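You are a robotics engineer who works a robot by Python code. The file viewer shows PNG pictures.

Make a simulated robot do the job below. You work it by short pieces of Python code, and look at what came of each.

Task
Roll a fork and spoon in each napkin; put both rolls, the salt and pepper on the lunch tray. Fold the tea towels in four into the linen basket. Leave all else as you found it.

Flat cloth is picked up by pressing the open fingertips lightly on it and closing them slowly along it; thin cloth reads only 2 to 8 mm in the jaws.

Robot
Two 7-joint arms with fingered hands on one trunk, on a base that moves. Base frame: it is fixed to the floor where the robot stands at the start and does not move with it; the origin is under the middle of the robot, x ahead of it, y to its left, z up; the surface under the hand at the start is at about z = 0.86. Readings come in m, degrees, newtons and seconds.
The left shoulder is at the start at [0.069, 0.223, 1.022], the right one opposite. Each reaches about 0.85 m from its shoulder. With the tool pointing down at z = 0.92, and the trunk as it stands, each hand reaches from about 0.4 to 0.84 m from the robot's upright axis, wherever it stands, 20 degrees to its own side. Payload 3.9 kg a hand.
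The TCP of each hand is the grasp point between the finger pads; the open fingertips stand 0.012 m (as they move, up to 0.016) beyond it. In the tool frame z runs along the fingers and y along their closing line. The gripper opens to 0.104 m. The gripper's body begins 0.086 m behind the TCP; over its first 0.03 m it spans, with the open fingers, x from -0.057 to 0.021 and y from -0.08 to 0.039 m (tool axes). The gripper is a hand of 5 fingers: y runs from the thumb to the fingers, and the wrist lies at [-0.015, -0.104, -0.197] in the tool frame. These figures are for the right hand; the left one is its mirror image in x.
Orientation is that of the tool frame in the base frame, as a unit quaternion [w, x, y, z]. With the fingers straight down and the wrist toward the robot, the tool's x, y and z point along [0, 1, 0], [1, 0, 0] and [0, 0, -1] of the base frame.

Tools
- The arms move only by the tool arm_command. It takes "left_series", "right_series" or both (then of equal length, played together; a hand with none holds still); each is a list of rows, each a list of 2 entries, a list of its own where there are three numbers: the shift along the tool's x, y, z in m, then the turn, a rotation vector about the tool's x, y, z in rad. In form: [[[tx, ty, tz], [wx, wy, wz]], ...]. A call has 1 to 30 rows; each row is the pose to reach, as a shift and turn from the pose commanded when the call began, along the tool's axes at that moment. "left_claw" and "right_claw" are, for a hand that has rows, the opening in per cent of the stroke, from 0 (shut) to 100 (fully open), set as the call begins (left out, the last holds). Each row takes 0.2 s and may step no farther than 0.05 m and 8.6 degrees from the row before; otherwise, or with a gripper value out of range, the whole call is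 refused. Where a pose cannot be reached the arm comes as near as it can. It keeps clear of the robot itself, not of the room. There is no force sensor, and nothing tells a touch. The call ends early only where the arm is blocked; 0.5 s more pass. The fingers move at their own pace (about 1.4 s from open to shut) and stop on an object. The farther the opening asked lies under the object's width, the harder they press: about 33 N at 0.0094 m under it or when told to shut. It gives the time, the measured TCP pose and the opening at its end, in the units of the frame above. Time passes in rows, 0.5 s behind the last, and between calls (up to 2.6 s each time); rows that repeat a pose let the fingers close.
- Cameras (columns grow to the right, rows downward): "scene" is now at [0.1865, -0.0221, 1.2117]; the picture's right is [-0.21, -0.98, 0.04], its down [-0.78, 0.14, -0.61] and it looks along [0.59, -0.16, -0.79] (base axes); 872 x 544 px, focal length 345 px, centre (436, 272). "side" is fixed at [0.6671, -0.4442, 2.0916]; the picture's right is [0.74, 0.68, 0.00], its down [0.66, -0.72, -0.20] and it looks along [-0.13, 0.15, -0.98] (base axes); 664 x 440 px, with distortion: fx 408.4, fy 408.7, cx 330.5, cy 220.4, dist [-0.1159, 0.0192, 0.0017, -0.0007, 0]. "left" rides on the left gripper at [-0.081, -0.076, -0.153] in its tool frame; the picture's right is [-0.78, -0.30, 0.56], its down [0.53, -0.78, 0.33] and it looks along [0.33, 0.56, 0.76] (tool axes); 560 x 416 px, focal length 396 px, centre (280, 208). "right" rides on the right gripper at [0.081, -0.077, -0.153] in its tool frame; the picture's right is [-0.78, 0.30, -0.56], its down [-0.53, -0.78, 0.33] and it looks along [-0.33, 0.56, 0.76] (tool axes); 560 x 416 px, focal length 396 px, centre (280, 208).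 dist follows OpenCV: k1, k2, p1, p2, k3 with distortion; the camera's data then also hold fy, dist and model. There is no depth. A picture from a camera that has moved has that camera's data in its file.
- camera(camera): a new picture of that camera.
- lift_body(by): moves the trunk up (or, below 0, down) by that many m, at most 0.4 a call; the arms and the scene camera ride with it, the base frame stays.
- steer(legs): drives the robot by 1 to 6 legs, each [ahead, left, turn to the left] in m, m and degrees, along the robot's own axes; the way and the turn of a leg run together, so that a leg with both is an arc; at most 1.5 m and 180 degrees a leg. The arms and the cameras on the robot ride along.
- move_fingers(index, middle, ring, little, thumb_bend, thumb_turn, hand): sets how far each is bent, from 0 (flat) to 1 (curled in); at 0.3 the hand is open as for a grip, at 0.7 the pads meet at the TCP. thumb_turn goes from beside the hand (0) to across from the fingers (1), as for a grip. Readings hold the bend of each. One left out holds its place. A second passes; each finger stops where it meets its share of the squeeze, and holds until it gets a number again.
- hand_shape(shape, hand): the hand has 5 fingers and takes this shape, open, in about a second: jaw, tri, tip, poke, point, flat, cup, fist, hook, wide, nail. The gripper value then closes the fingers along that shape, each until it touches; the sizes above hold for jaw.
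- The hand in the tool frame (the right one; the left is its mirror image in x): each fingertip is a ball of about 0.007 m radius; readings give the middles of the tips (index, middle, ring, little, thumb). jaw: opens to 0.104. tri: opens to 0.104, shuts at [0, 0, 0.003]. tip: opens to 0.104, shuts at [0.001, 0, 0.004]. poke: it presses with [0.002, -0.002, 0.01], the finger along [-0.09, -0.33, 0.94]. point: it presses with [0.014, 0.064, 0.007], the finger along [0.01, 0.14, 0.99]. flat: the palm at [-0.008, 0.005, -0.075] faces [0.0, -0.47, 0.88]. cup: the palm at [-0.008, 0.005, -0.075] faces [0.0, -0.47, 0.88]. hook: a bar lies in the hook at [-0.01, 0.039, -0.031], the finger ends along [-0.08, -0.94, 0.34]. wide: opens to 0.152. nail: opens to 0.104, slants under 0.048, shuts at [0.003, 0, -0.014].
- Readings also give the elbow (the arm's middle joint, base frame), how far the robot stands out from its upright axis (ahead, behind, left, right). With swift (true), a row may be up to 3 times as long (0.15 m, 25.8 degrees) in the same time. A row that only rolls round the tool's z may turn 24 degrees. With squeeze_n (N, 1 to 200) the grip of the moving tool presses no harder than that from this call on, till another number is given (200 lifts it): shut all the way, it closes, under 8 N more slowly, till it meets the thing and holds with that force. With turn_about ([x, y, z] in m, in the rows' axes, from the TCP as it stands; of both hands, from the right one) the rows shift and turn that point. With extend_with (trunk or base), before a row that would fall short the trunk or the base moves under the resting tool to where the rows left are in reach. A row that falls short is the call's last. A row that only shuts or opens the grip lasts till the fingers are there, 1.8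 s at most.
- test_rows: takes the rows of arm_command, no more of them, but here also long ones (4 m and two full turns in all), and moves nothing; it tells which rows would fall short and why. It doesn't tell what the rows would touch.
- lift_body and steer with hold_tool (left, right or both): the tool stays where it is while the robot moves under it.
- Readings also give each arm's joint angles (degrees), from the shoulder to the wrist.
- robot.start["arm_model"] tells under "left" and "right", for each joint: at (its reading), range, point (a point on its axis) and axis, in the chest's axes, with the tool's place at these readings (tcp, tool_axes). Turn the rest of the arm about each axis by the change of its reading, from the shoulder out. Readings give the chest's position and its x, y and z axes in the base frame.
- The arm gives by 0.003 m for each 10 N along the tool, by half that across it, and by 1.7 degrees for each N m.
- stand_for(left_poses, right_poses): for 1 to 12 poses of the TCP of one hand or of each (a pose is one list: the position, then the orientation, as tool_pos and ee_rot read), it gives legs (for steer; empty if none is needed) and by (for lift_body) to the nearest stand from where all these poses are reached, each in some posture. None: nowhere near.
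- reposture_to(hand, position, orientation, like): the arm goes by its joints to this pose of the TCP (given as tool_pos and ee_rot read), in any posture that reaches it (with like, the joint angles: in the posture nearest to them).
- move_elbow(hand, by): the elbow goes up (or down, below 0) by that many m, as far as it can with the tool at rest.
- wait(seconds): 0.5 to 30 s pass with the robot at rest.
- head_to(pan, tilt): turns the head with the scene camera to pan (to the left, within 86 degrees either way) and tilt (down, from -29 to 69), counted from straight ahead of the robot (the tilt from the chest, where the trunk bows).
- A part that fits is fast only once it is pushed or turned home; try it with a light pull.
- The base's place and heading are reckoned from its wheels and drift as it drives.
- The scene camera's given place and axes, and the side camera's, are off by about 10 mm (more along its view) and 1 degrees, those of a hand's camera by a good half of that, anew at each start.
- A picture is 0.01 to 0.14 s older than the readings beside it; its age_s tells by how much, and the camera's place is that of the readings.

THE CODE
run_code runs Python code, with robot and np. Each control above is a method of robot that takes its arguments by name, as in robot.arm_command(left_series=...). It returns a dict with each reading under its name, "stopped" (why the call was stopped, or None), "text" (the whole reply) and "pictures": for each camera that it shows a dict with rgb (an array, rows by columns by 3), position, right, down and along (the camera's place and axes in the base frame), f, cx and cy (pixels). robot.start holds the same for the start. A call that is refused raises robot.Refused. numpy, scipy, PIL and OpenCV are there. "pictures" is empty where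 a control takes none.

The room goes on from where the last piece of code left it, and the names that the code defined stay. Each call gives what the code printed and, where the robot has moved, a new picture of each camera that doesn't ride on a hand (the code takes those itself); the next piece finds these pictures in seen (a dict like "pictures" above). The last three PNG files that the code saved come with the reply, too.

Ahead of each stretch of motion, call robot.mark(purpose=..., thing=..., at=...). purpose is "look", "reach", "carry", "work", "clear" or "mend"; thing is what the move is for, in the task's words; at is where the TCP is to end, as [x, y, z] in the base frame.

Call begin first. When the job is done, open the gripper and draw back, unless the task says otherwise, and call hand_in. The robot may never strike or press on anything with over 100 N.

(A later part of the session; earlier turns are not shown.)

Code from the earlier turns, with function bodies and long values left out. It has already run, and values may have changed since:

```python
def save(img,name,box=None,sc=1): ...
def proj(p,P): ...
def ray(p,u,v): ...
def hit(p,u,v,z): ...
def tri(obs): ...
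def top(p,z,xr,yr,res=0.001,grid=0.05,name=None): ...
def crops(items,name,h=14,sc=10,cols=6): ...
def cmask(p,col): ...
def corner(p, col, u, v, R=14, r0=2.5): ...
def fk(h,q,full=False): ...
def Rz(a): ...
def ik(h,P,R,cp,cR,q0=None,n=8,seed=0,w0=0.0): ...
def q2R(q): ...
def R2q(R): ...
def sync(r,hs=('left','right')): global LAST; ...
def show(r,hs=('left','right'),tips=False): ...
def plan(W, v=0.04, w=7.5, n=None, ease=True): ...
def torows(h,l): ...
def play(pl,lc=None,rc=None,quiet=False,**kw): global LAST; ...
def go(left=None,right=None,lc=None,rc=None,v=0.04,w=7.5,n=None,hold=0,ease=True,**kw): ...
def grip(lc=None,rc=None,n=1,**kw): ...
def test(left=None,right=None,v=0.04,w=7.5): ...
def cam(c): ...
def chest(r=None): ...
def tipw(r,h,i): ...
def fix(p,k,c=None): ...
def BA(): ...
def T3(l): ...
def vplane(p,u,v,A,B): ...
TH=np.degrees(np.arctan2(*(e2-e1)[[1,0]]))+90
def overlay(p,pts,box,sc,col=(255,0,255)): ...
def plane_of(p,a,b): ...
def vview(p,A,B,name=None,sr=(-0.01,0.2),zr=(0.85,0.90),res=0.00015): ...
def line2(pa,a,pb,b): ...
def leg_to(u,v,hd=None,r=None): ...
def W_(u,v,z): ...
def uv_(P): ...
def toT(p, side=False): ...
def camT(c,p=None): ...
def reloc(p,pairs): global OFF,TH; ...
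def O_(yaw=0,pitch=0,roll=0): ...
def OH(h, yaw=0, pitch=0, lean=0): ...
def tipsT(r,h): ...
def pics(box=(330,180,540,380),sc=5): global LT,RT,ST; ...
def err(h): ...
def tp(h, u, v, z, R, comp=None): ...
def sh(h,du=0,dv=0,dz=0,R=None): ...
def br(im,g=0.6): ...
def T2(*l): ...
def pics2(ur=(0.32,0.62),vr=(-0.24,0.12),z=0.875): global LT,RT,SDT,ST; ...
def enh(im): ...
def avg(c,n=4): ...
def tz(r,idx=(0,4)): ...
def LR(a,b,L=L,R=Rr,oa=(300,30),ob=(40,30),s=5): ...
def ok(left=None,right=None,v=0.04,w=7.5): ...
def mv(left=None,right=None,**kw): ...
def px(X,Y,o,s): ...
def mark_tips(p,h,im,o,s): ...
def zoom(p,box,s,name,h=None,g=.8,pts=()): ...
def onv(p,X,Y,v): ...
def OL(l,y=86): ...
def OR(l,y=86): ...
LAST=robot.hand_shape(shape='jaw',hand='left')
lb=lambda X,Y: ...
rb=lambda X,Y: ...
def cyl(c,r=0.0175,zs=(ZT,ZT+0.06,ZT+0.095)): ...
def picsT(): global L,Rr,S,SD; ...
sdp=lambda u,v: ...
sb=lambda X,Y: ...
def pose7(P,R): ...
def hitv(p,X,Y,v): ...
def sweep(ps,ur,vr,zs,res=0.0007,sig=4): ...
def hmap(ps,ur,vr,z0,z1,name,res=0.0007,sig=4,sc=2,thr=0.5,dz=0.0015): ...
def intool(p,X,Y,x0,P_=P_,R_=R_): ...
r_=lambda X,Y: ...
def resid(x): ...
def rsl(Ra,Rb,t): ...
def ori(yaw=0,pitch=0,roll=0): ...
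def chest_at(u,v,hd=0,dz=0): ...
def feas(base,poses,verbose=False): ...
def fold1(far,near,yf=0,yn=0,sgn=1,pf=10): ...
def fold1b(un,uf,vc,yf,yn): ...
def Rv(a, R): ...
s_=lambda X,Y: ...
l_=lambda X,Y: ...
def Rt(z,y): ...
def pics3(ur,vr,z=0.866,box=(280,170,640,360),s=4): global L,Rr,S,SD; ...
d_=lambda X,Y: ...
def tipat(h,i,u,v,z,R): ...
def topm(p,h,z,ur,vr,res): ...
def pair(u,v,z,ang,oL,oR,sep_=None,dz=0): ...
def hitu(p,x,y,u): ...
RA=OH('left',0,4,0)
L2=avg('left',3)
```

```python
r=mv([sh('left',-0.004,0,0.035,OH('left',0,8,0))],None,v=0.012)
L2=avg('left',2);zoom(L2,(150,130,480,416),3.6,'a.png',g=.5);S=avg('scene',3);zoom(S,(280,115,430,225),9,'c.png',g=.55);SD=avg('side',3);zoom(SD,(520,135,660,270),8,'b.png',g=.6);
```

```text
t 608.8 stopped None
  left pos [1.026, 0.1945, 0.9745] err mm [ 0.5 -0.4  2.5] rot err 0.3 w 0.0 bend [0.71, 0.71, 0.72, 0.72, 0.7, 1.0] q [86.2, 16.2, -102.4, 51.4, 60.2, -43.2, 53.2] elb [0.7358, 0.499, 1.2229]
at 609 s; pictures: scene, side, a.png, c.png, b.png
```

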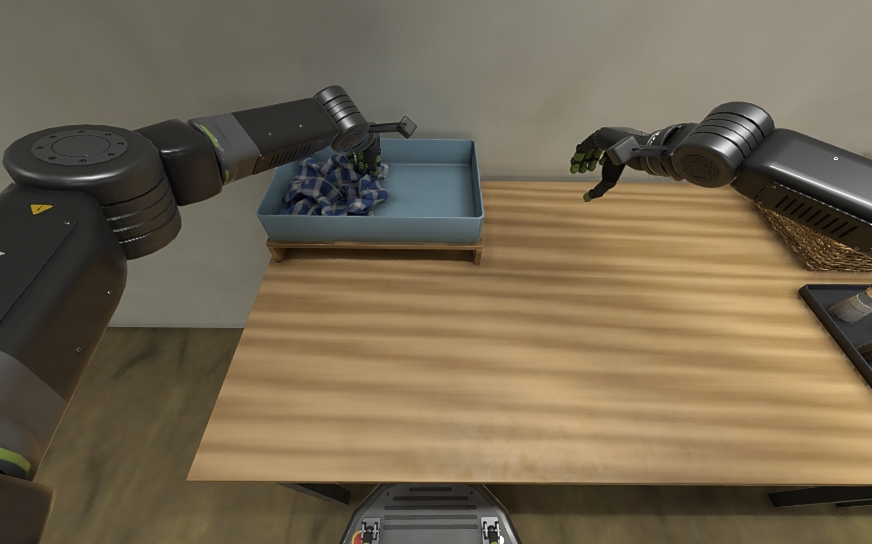

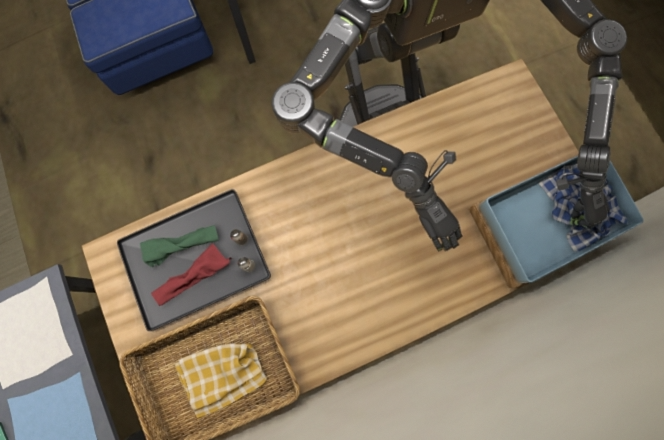

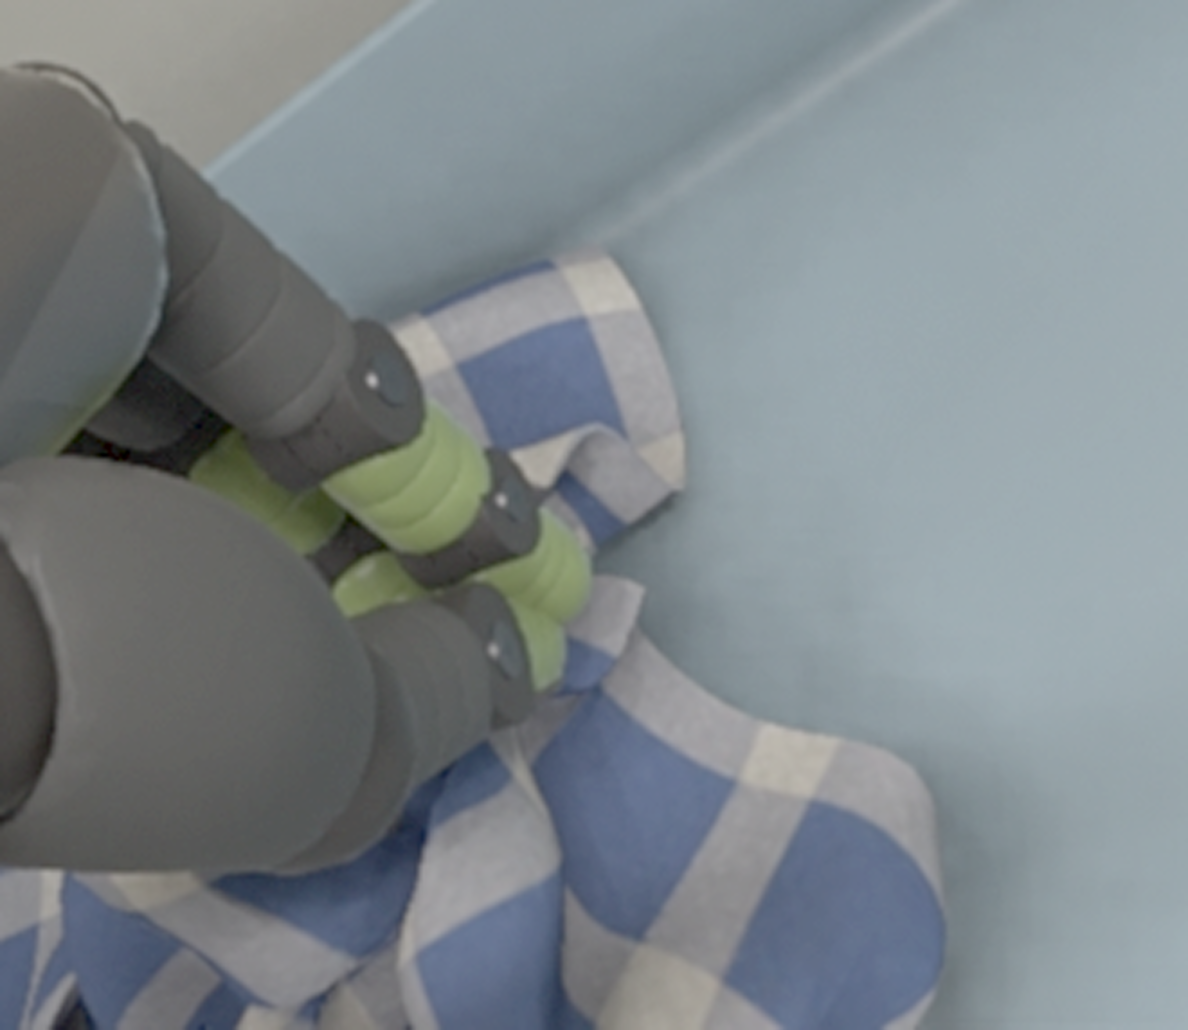

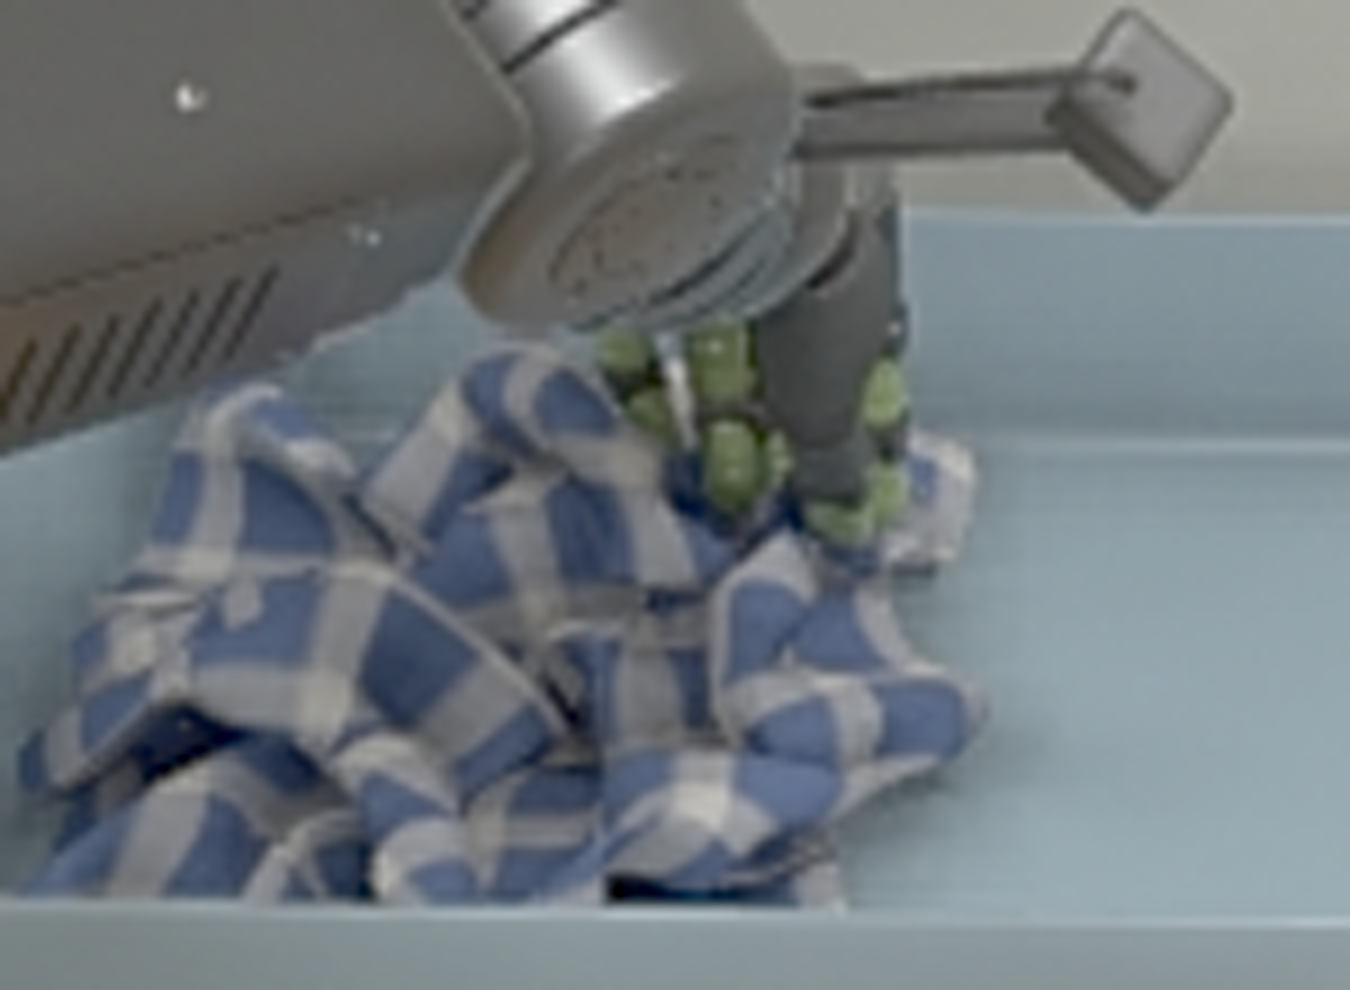

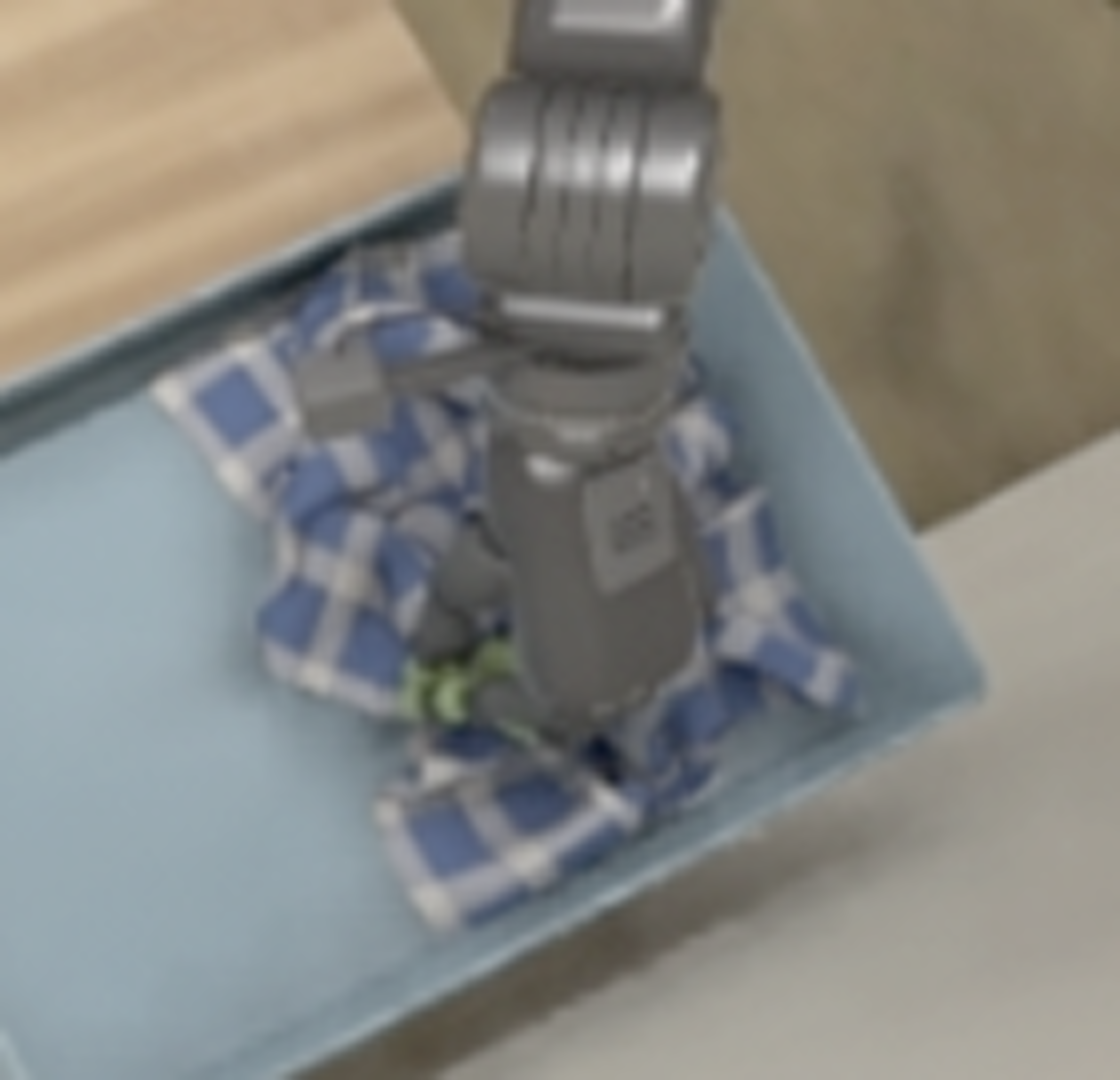

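```python
robot.mark(purpose='carry',thing='blue tea towel',at=W_(0.80,0.56,1.45).tolist())
r=mv([(W_(0.85,0.585,1.12),OH('left',2,28,0)),(W_(0.82,0.58,1.30),OH('left',6,48,0)),(W_(0.80,0.56,1.45),OH('left',12,62,0))],None,v=[0.02,0.028,0.028])
S=avg('scene',2);L=avg('left',1);Rr=avg('right',1);SD=avg('side',2)
save(br(S['rgb'],.6),'c.png',box=(200,0,650,300),sc=3.5);save(br(np.hstack([L['rgb'],Rr['rgb']]),.6),'b.png',sc=1.6);zoom(SD,(440,100,664,310),5,'a.png',g=.6);
```

```text
t 613.7 stopped None
  left pos [0.9555, 0.204, 1.452] err mm [0.7 1.5 2. ] rot err 0.3 w 0.0 bend [0.71, 0.71, 0.72, 0.72, 0.7, 1.0] q [114.8, 37.2, -88.1, 91.4, 23.6, -43.9, 76.8] elb [0.71, 0.6276, 1.3643]
at 615 s; pictures: scene, side, c.png, b.png, a.png
```

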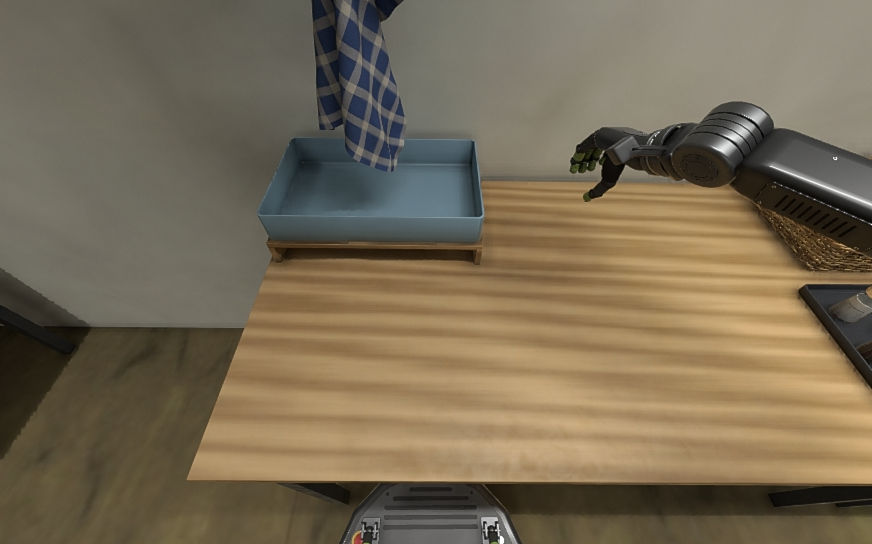

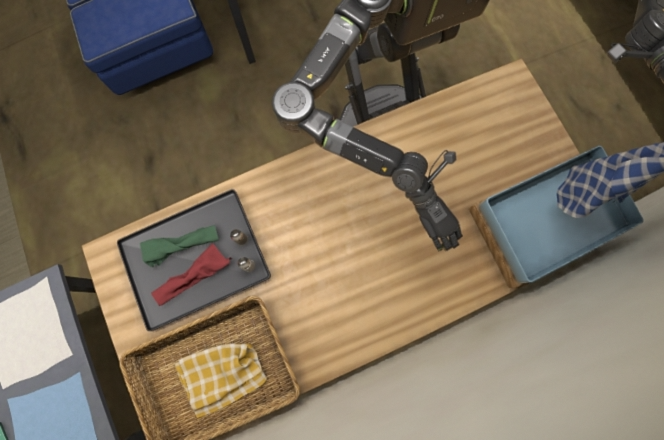

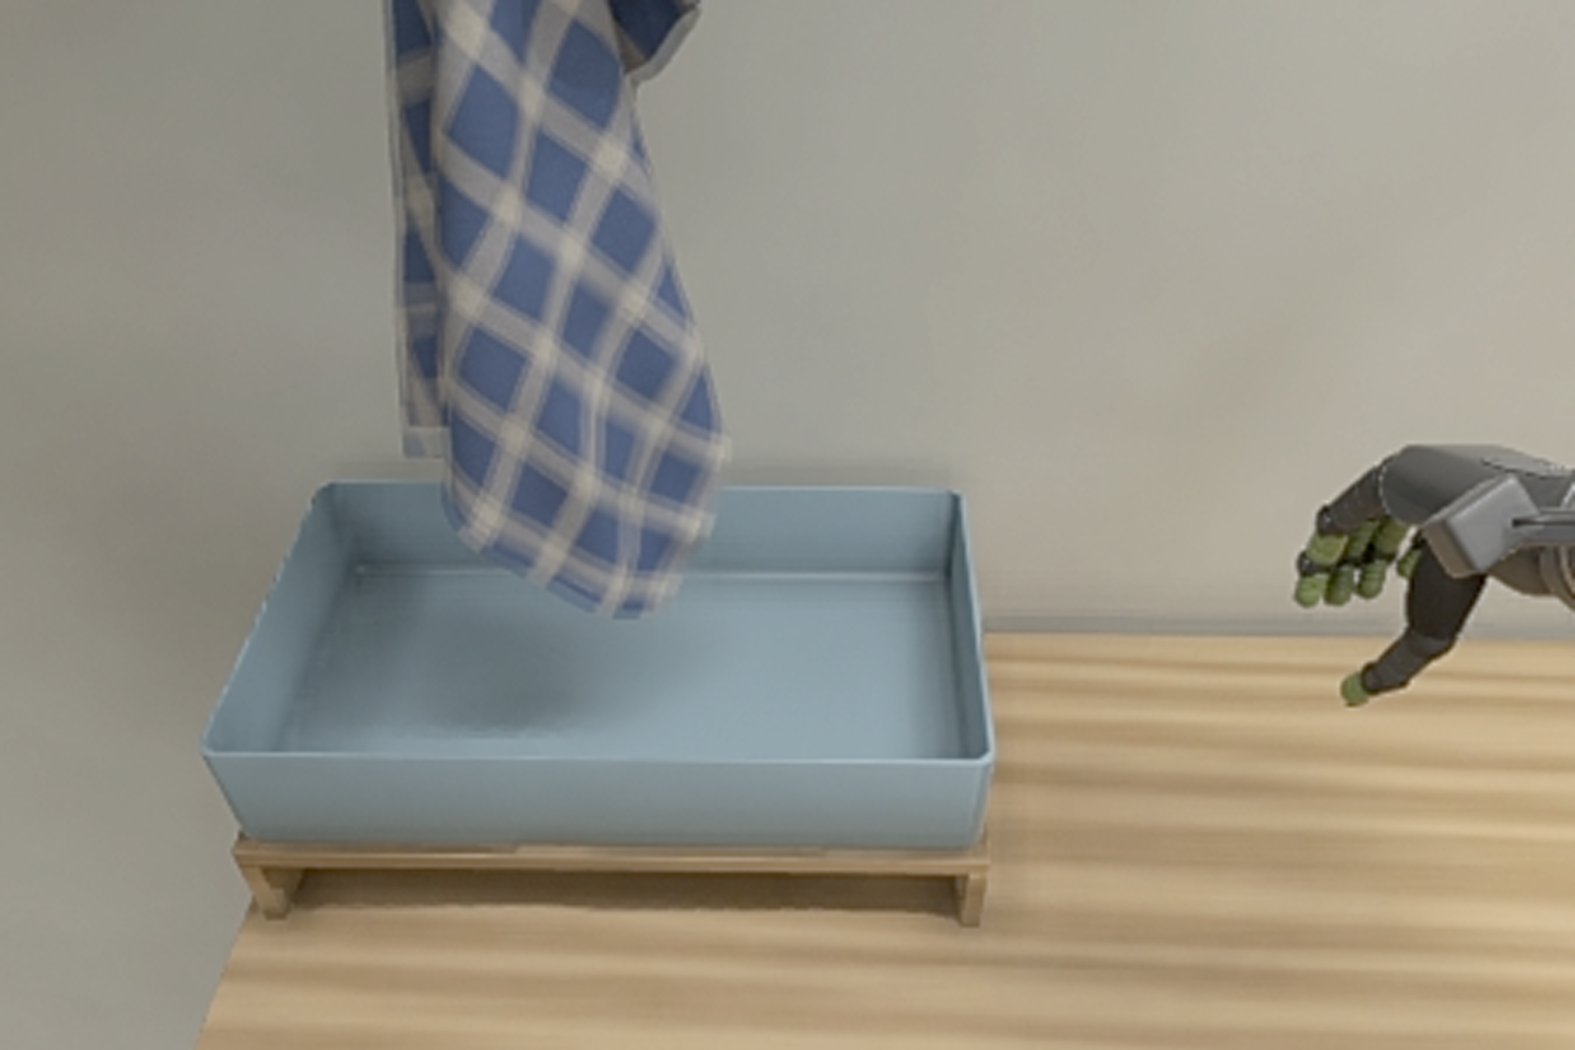

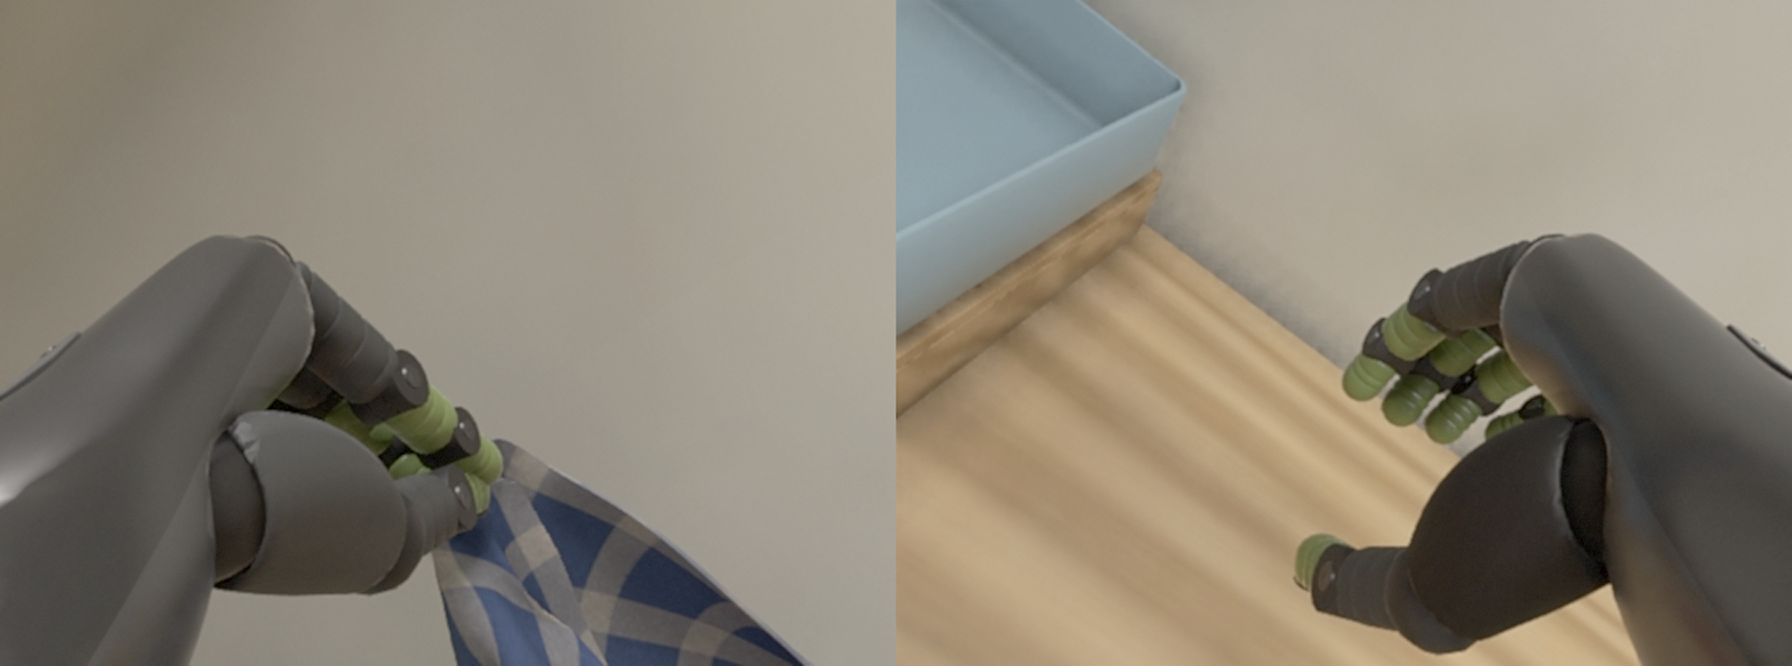

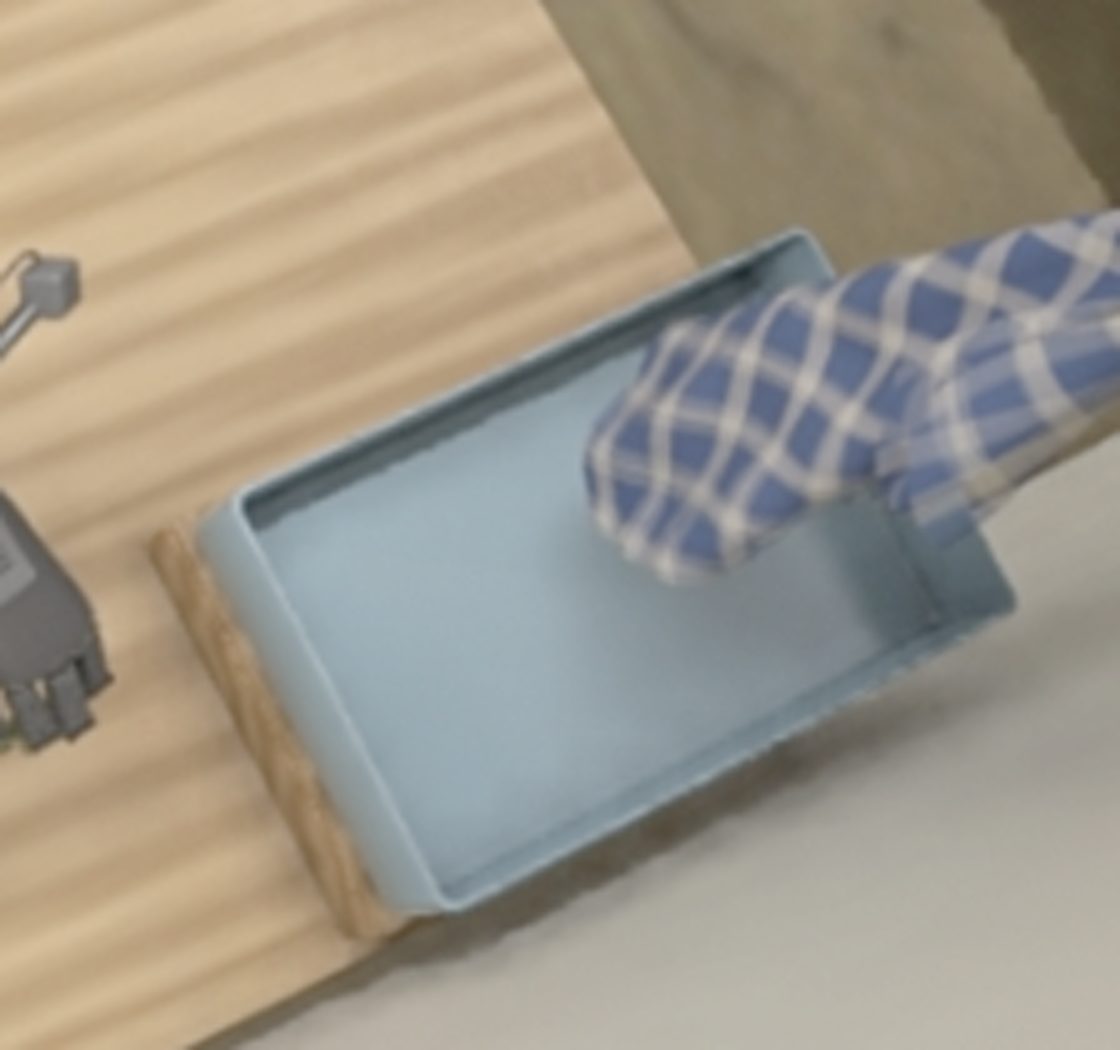

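```python
robot.mark(purpose='carry',thing='blue tea towel',at=W_(0.70,0.10,1.36).tolist())
r=robot.steer(legs=[leg_to(0.11,0.06,hd=TH)]);sync(r);print(r['time'],r['stopped'],uv_([*r['robot x, y, heading'][:2],0]),r['robot x, y, heading'][2]-TH,uv_(r['left_tool_pos']),uv_(r['right_tool_pos']))
r=mv([(W_(0.72,0.11,1.37),OH('left',25,60,0))],[(W_(0.63,-0.13,1.13),OH('right',45,55,-35))],v=0.015,w=6)
S=avg('scene',1);L=avg('left',1);Rr=avg('right',1);SD=avg('side',1)
save(br(S['rgb'],.6),'c.png',box=(300,0,620,280),sc=4);save(br(np.hstack([L['rgb'],Rr['rgb']]),.6),'b.png',sc=1.6);zoom(SD,(330,150,530,310),6,'a.png',g=.6);
```

```text
617.8 None [0.10366562 0.06188359 0.        ] -0.03600571012580289 [0.75365925 0.16532039 1.4512    ] [ 0.68640703 -0.20538215  1.0486    ]
t 621.0 stopped None
  left pos [0.7032, -0.1785, 1.371] err mm [-0.3  0.8  1. ] rot err 0.3 w 0.0 bend [0.71, 0.71, 0.72, 0.72, 0.7, 1.0] q [106.3, 39.4, -87.0, 101.6, 16.8, -38.6, 82.1] elb [0.5328, 0.293, 1.3199]
  right pos [0.5248, -0.364, 1.1305] err mm [-1.3  0.3  0.5] rot err 0.2 w 0.042 bend [0.53, 0.53, 0.53, 0.53, 0.54, 1.0] q [42.3, 45.5, -29.3, 77.6, 145.2, -61.2, -61.1] elb [0.1093, -0.4654, 1.0837]
at 622 s; pictures: scene, side, c.png, b.png, a.png
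```

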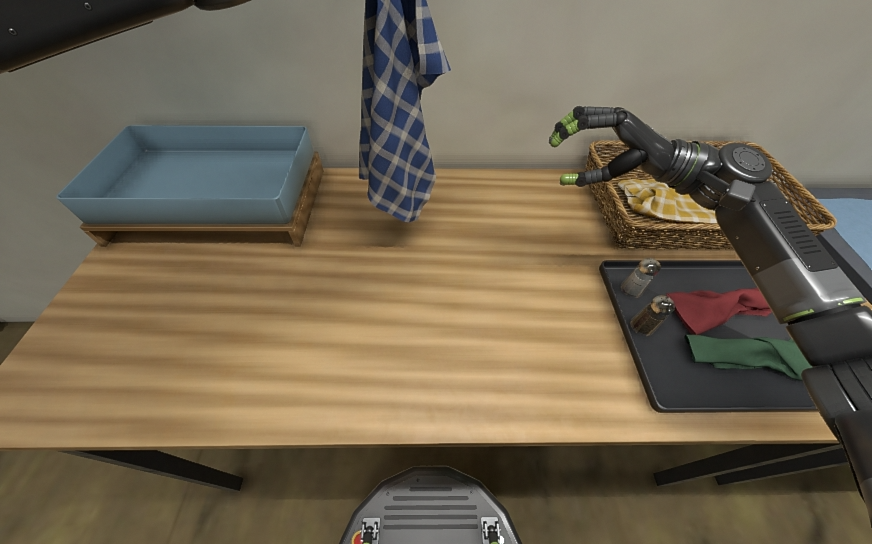

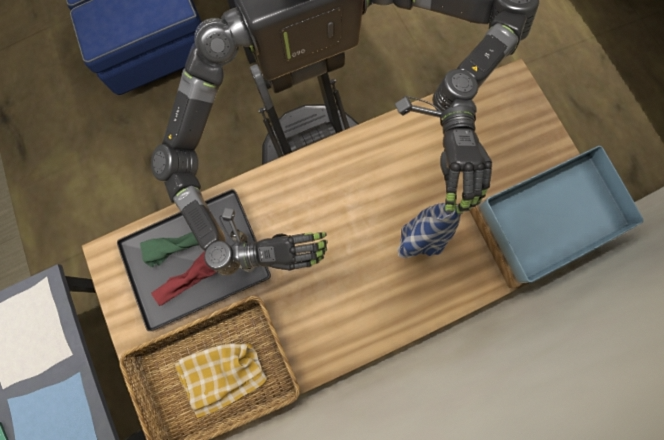

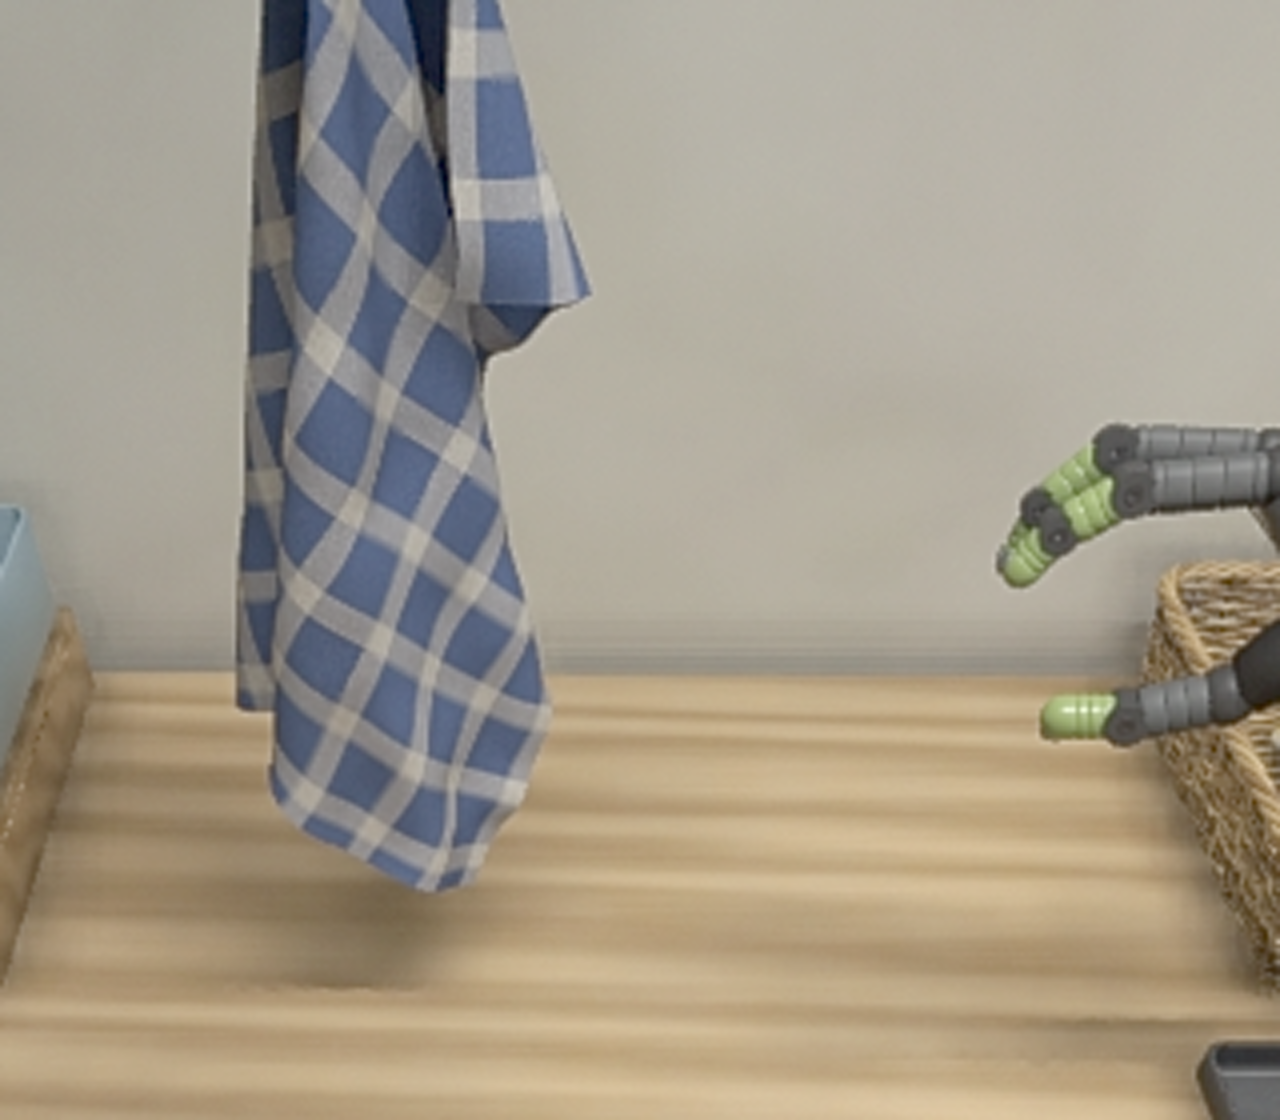

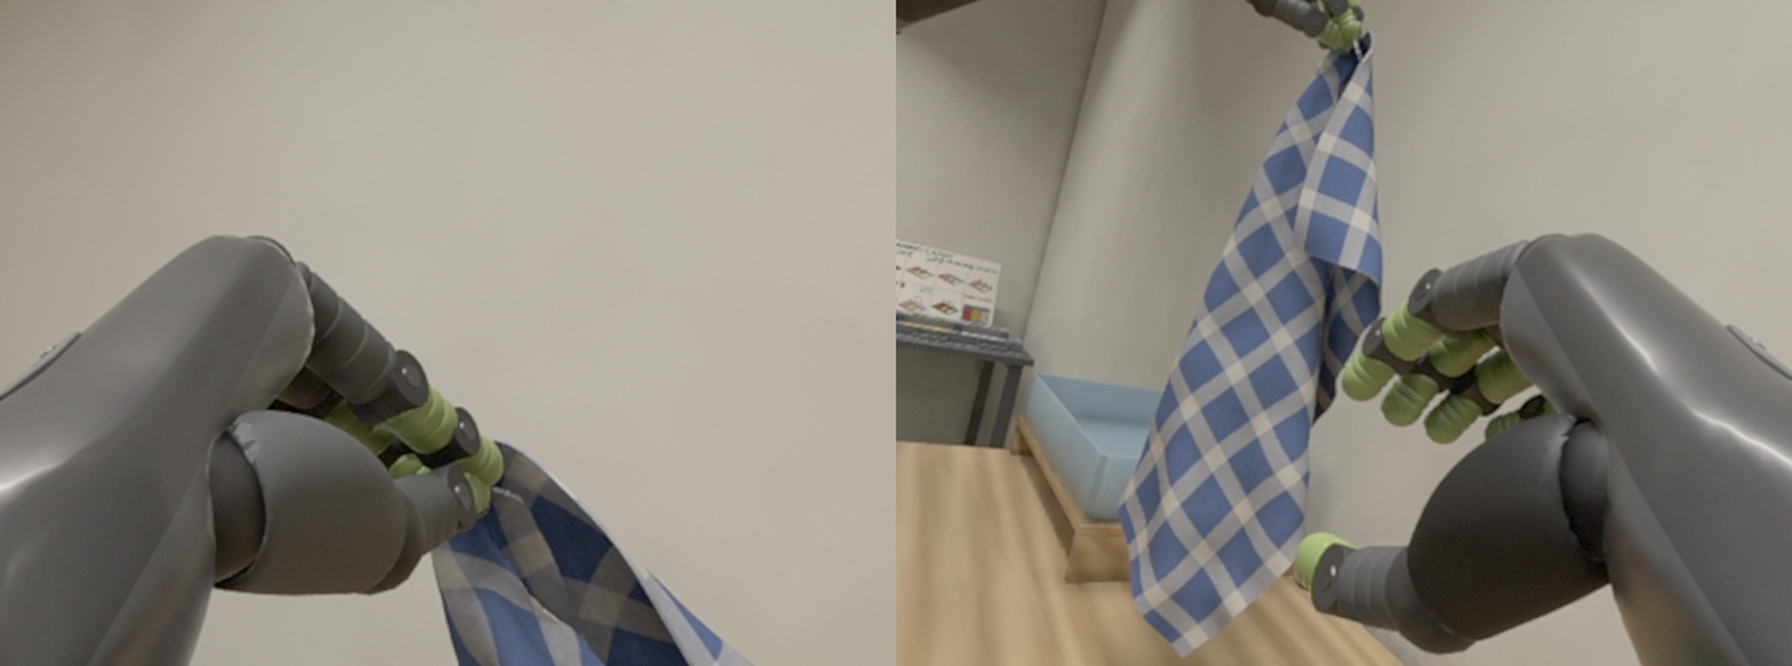

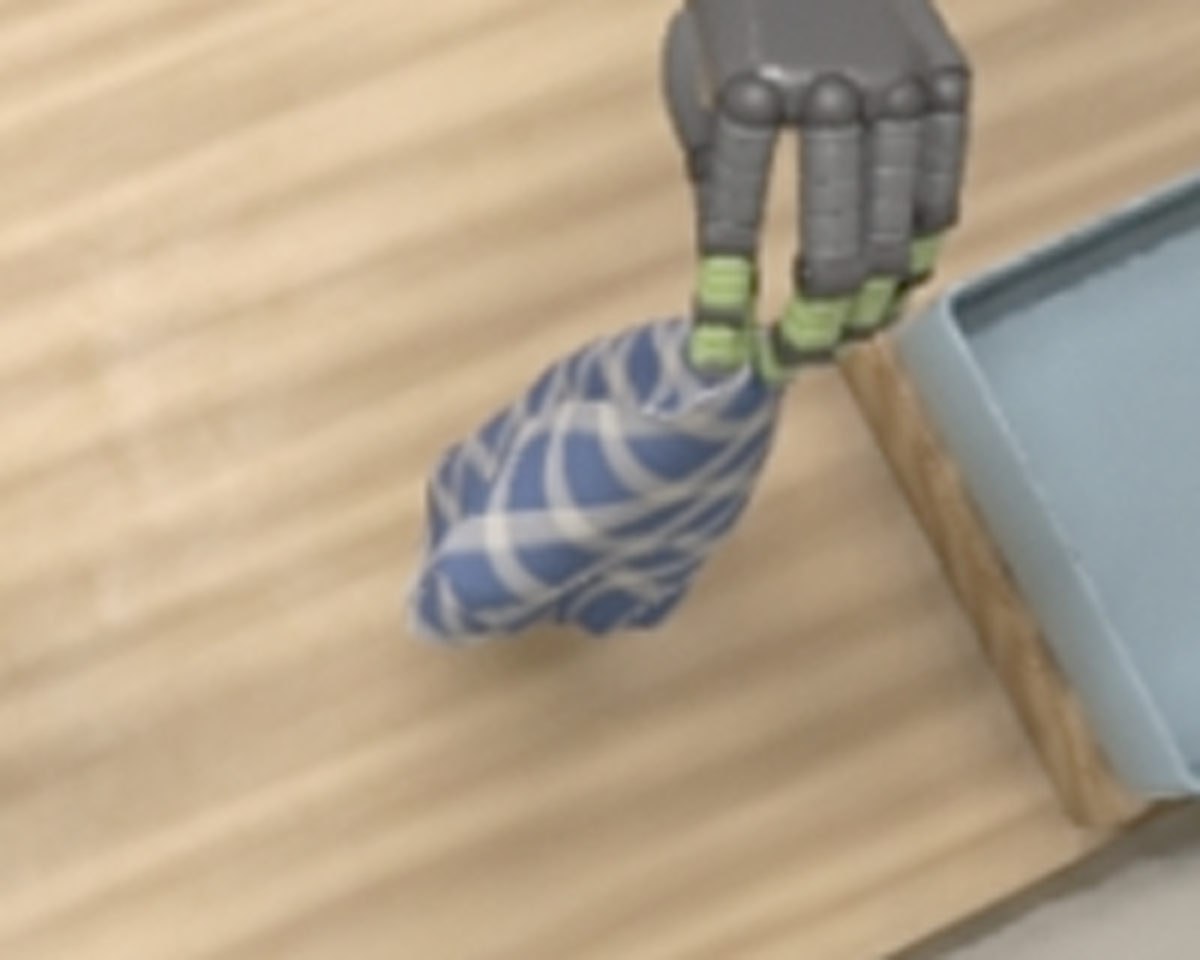

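```python
S=avg('scene',4);Rr=avg('right',4);SD=avg('side',4)
zoom(S,(340,0,480,230),5.5,'c.png',g=.55);zoom(Rr,(120,0,340,416),3.4,'b.png',g=.55);zoom(SD,(385,185,475,270),12,'a.png',g=.55);
```

```text
at 622 s; pictures: c.png, b.png, a.png
```

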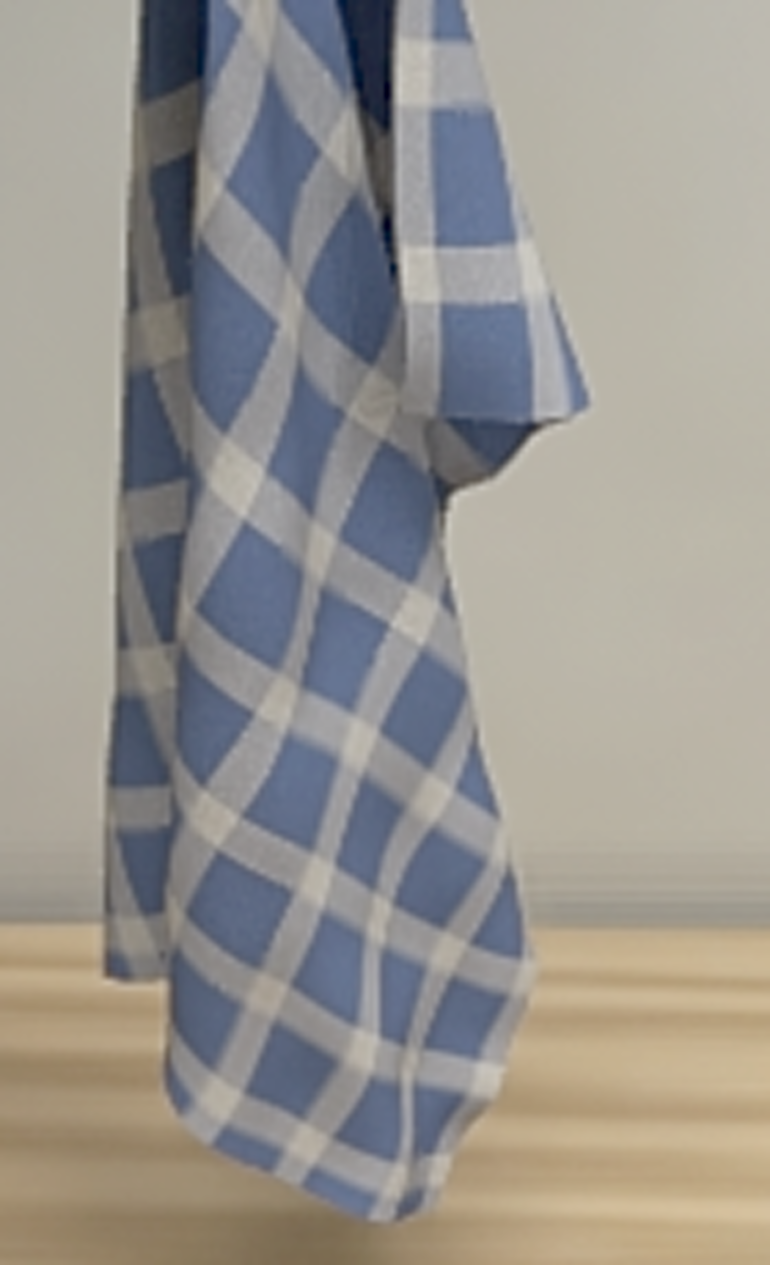

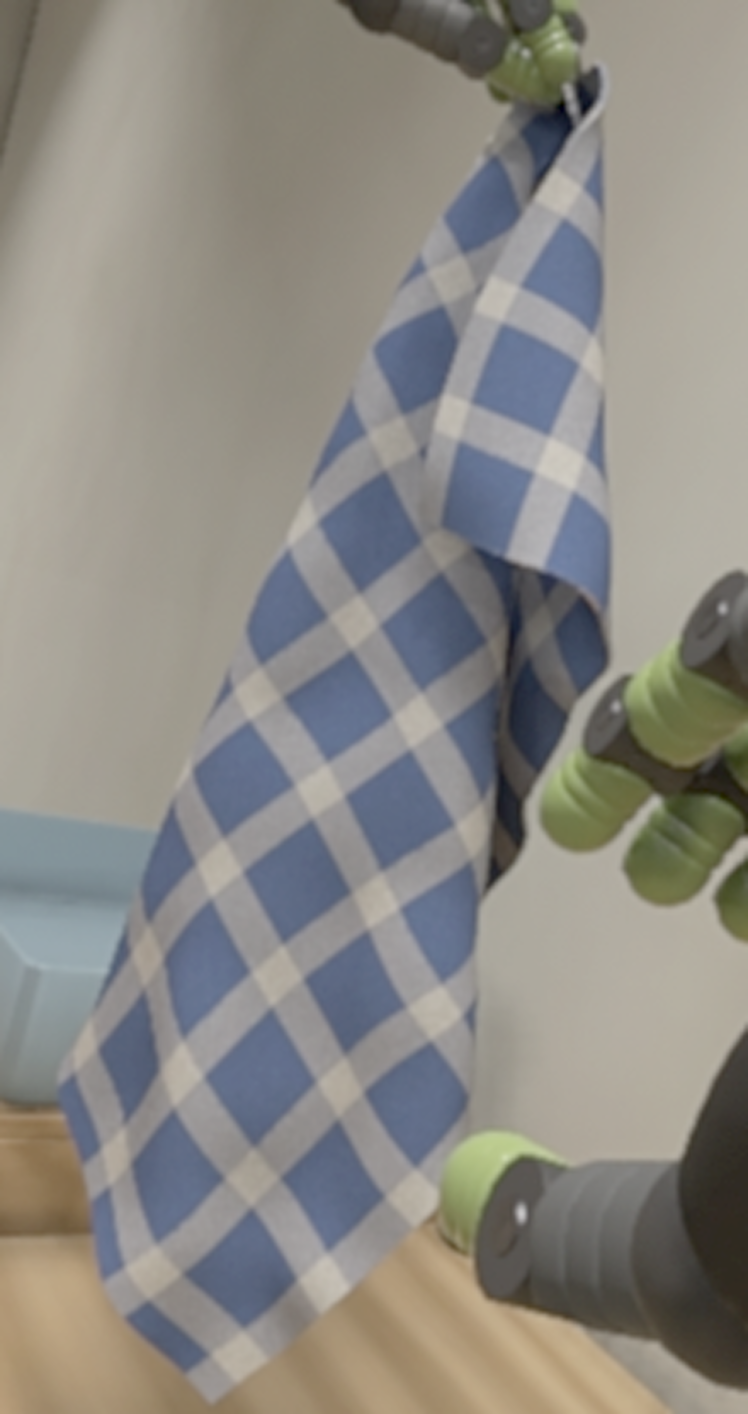

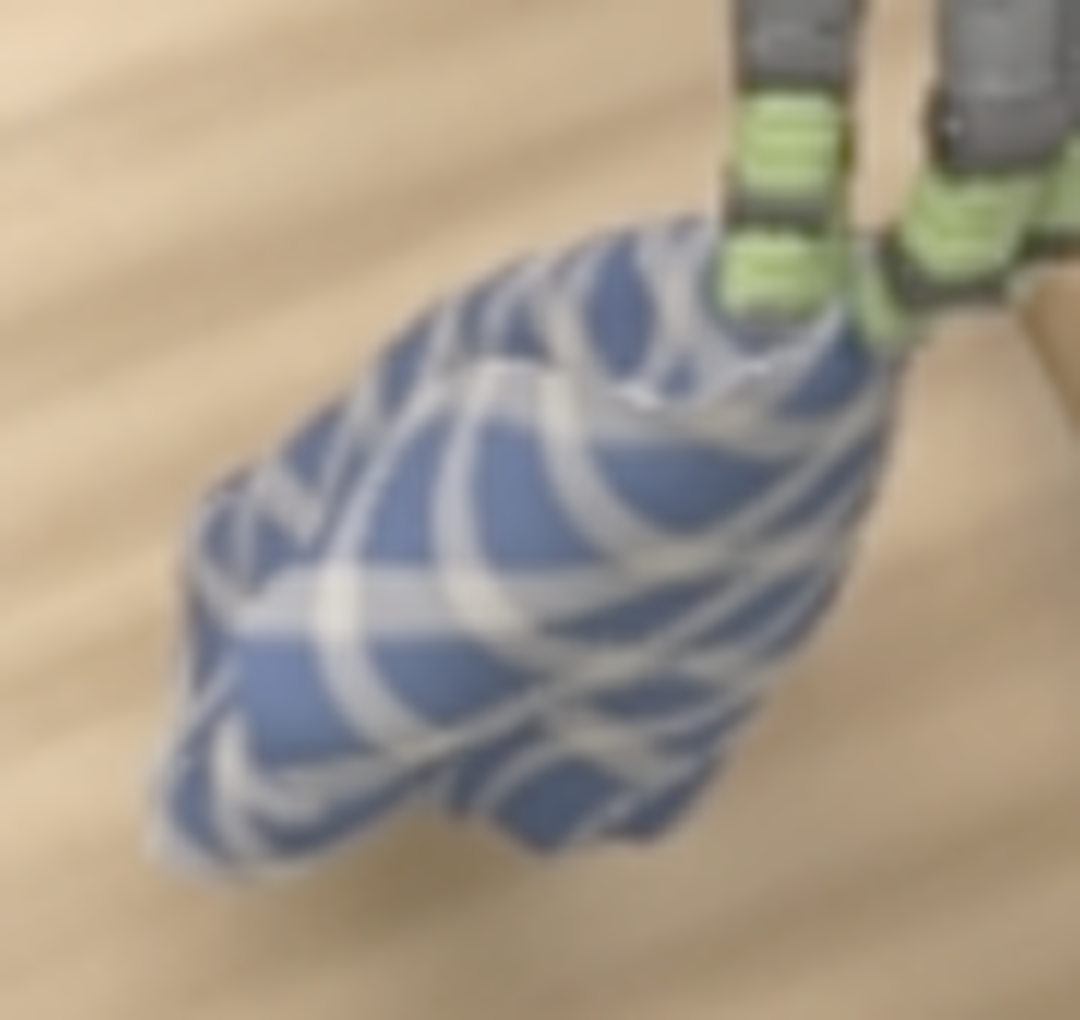

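```python
def t_(n,a,b):
    print(n,end=' ');return T2((Rr,*px(*a,(120,0),3.4)),(S,*px(*b,(340,0),5.5)))
H=t_('H',(213,1402),(438,1200));h1=t_('x1',(237,1355),(437,1168));h2=t_('s2',(325,1285),(487,1080));h3=t_('s3',(412,1195),(522,970))
l2=t_('l2',(152,1275),(402,1178));l3=t_('l3',(115,1155),(310,1140));m=t_('m',(250,1178),(410,1062))
F=t_('F',(422,520),(403,413));f1=t_('f1',(452,415),(420,272));f2=t_('f2',(560,460),(530,265));t_('f3',(527,565),(550,418));t_('body',(440,545),(375,405));t_('body2',(392,440),(293,298))
es=(h3-h1)/np.linalg.norm(h3-h1);el=(l2-h1);el-=es*(el@es);el/=np.linalg.norm(el);print(es,el,np.cross(es,el),np.linalg.norm(h2-h1),np.linalg.norm(h3-h2),np.linalg.norm(l2-h1))
```

```text
H [0.7086 0.0823 0.9374] [[1.5, -1.6], [0.1, 1.0]]
x1 [0.7124 0.0825 0.9511] [[0.8, -0.8], [0.0, 0.5]]
s2 [0.7254 0.0641 0.9817] [[0.6, -0.6], [0.0, 0.4]]
s3 [0.7407 0.0519 1.0161] [[1.4, -1.5], [-0.1, 1.1]]
l2 [0.6836 0.0936 0.9725] [[0.9, -0.9], [0.0, 0.6]]
l3 [0.6753 0.1231 0.9972] [[0.8, -0.8], [0.0, 0.6]]
m [0.7064 0.0903 1.0042] [[1.1, -1.1], [0.0, 0.8]]
F [0.7056 0.0848 1.2137] [[0.7, -0.7], [-0.2, 0.8]]
f1 [0.7041 0.0795 1.2462] [[0.8, -0.9], [-0.3, 1.0]]
f2 [0.728  0.0527 1.2396] [[0.8, -0.9], [-0.3, 0.9]]
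f3 [0.7218 0.0469 1.2062] [[0.7, -0.8], [-0.2, 0.8]]
body [0.7188 0.0928 1.2095] [[1.0, -1.1], [-0.3, 1.3]]
body2 [0.7031 0.1108 1.2395] [[1.4, -1.6], [-0.5, 1.9]]
[ 0.36695187 -0.3957206   0.84187382] [-0.79938531  0.32869474  0.50293429] [-0.47574096 -0.85753424 -0.19571808] 0.037986454467881334 0.039557493056480264 0.03757950659495839
at 622 s; pictures: none, as the robot has not moved
```

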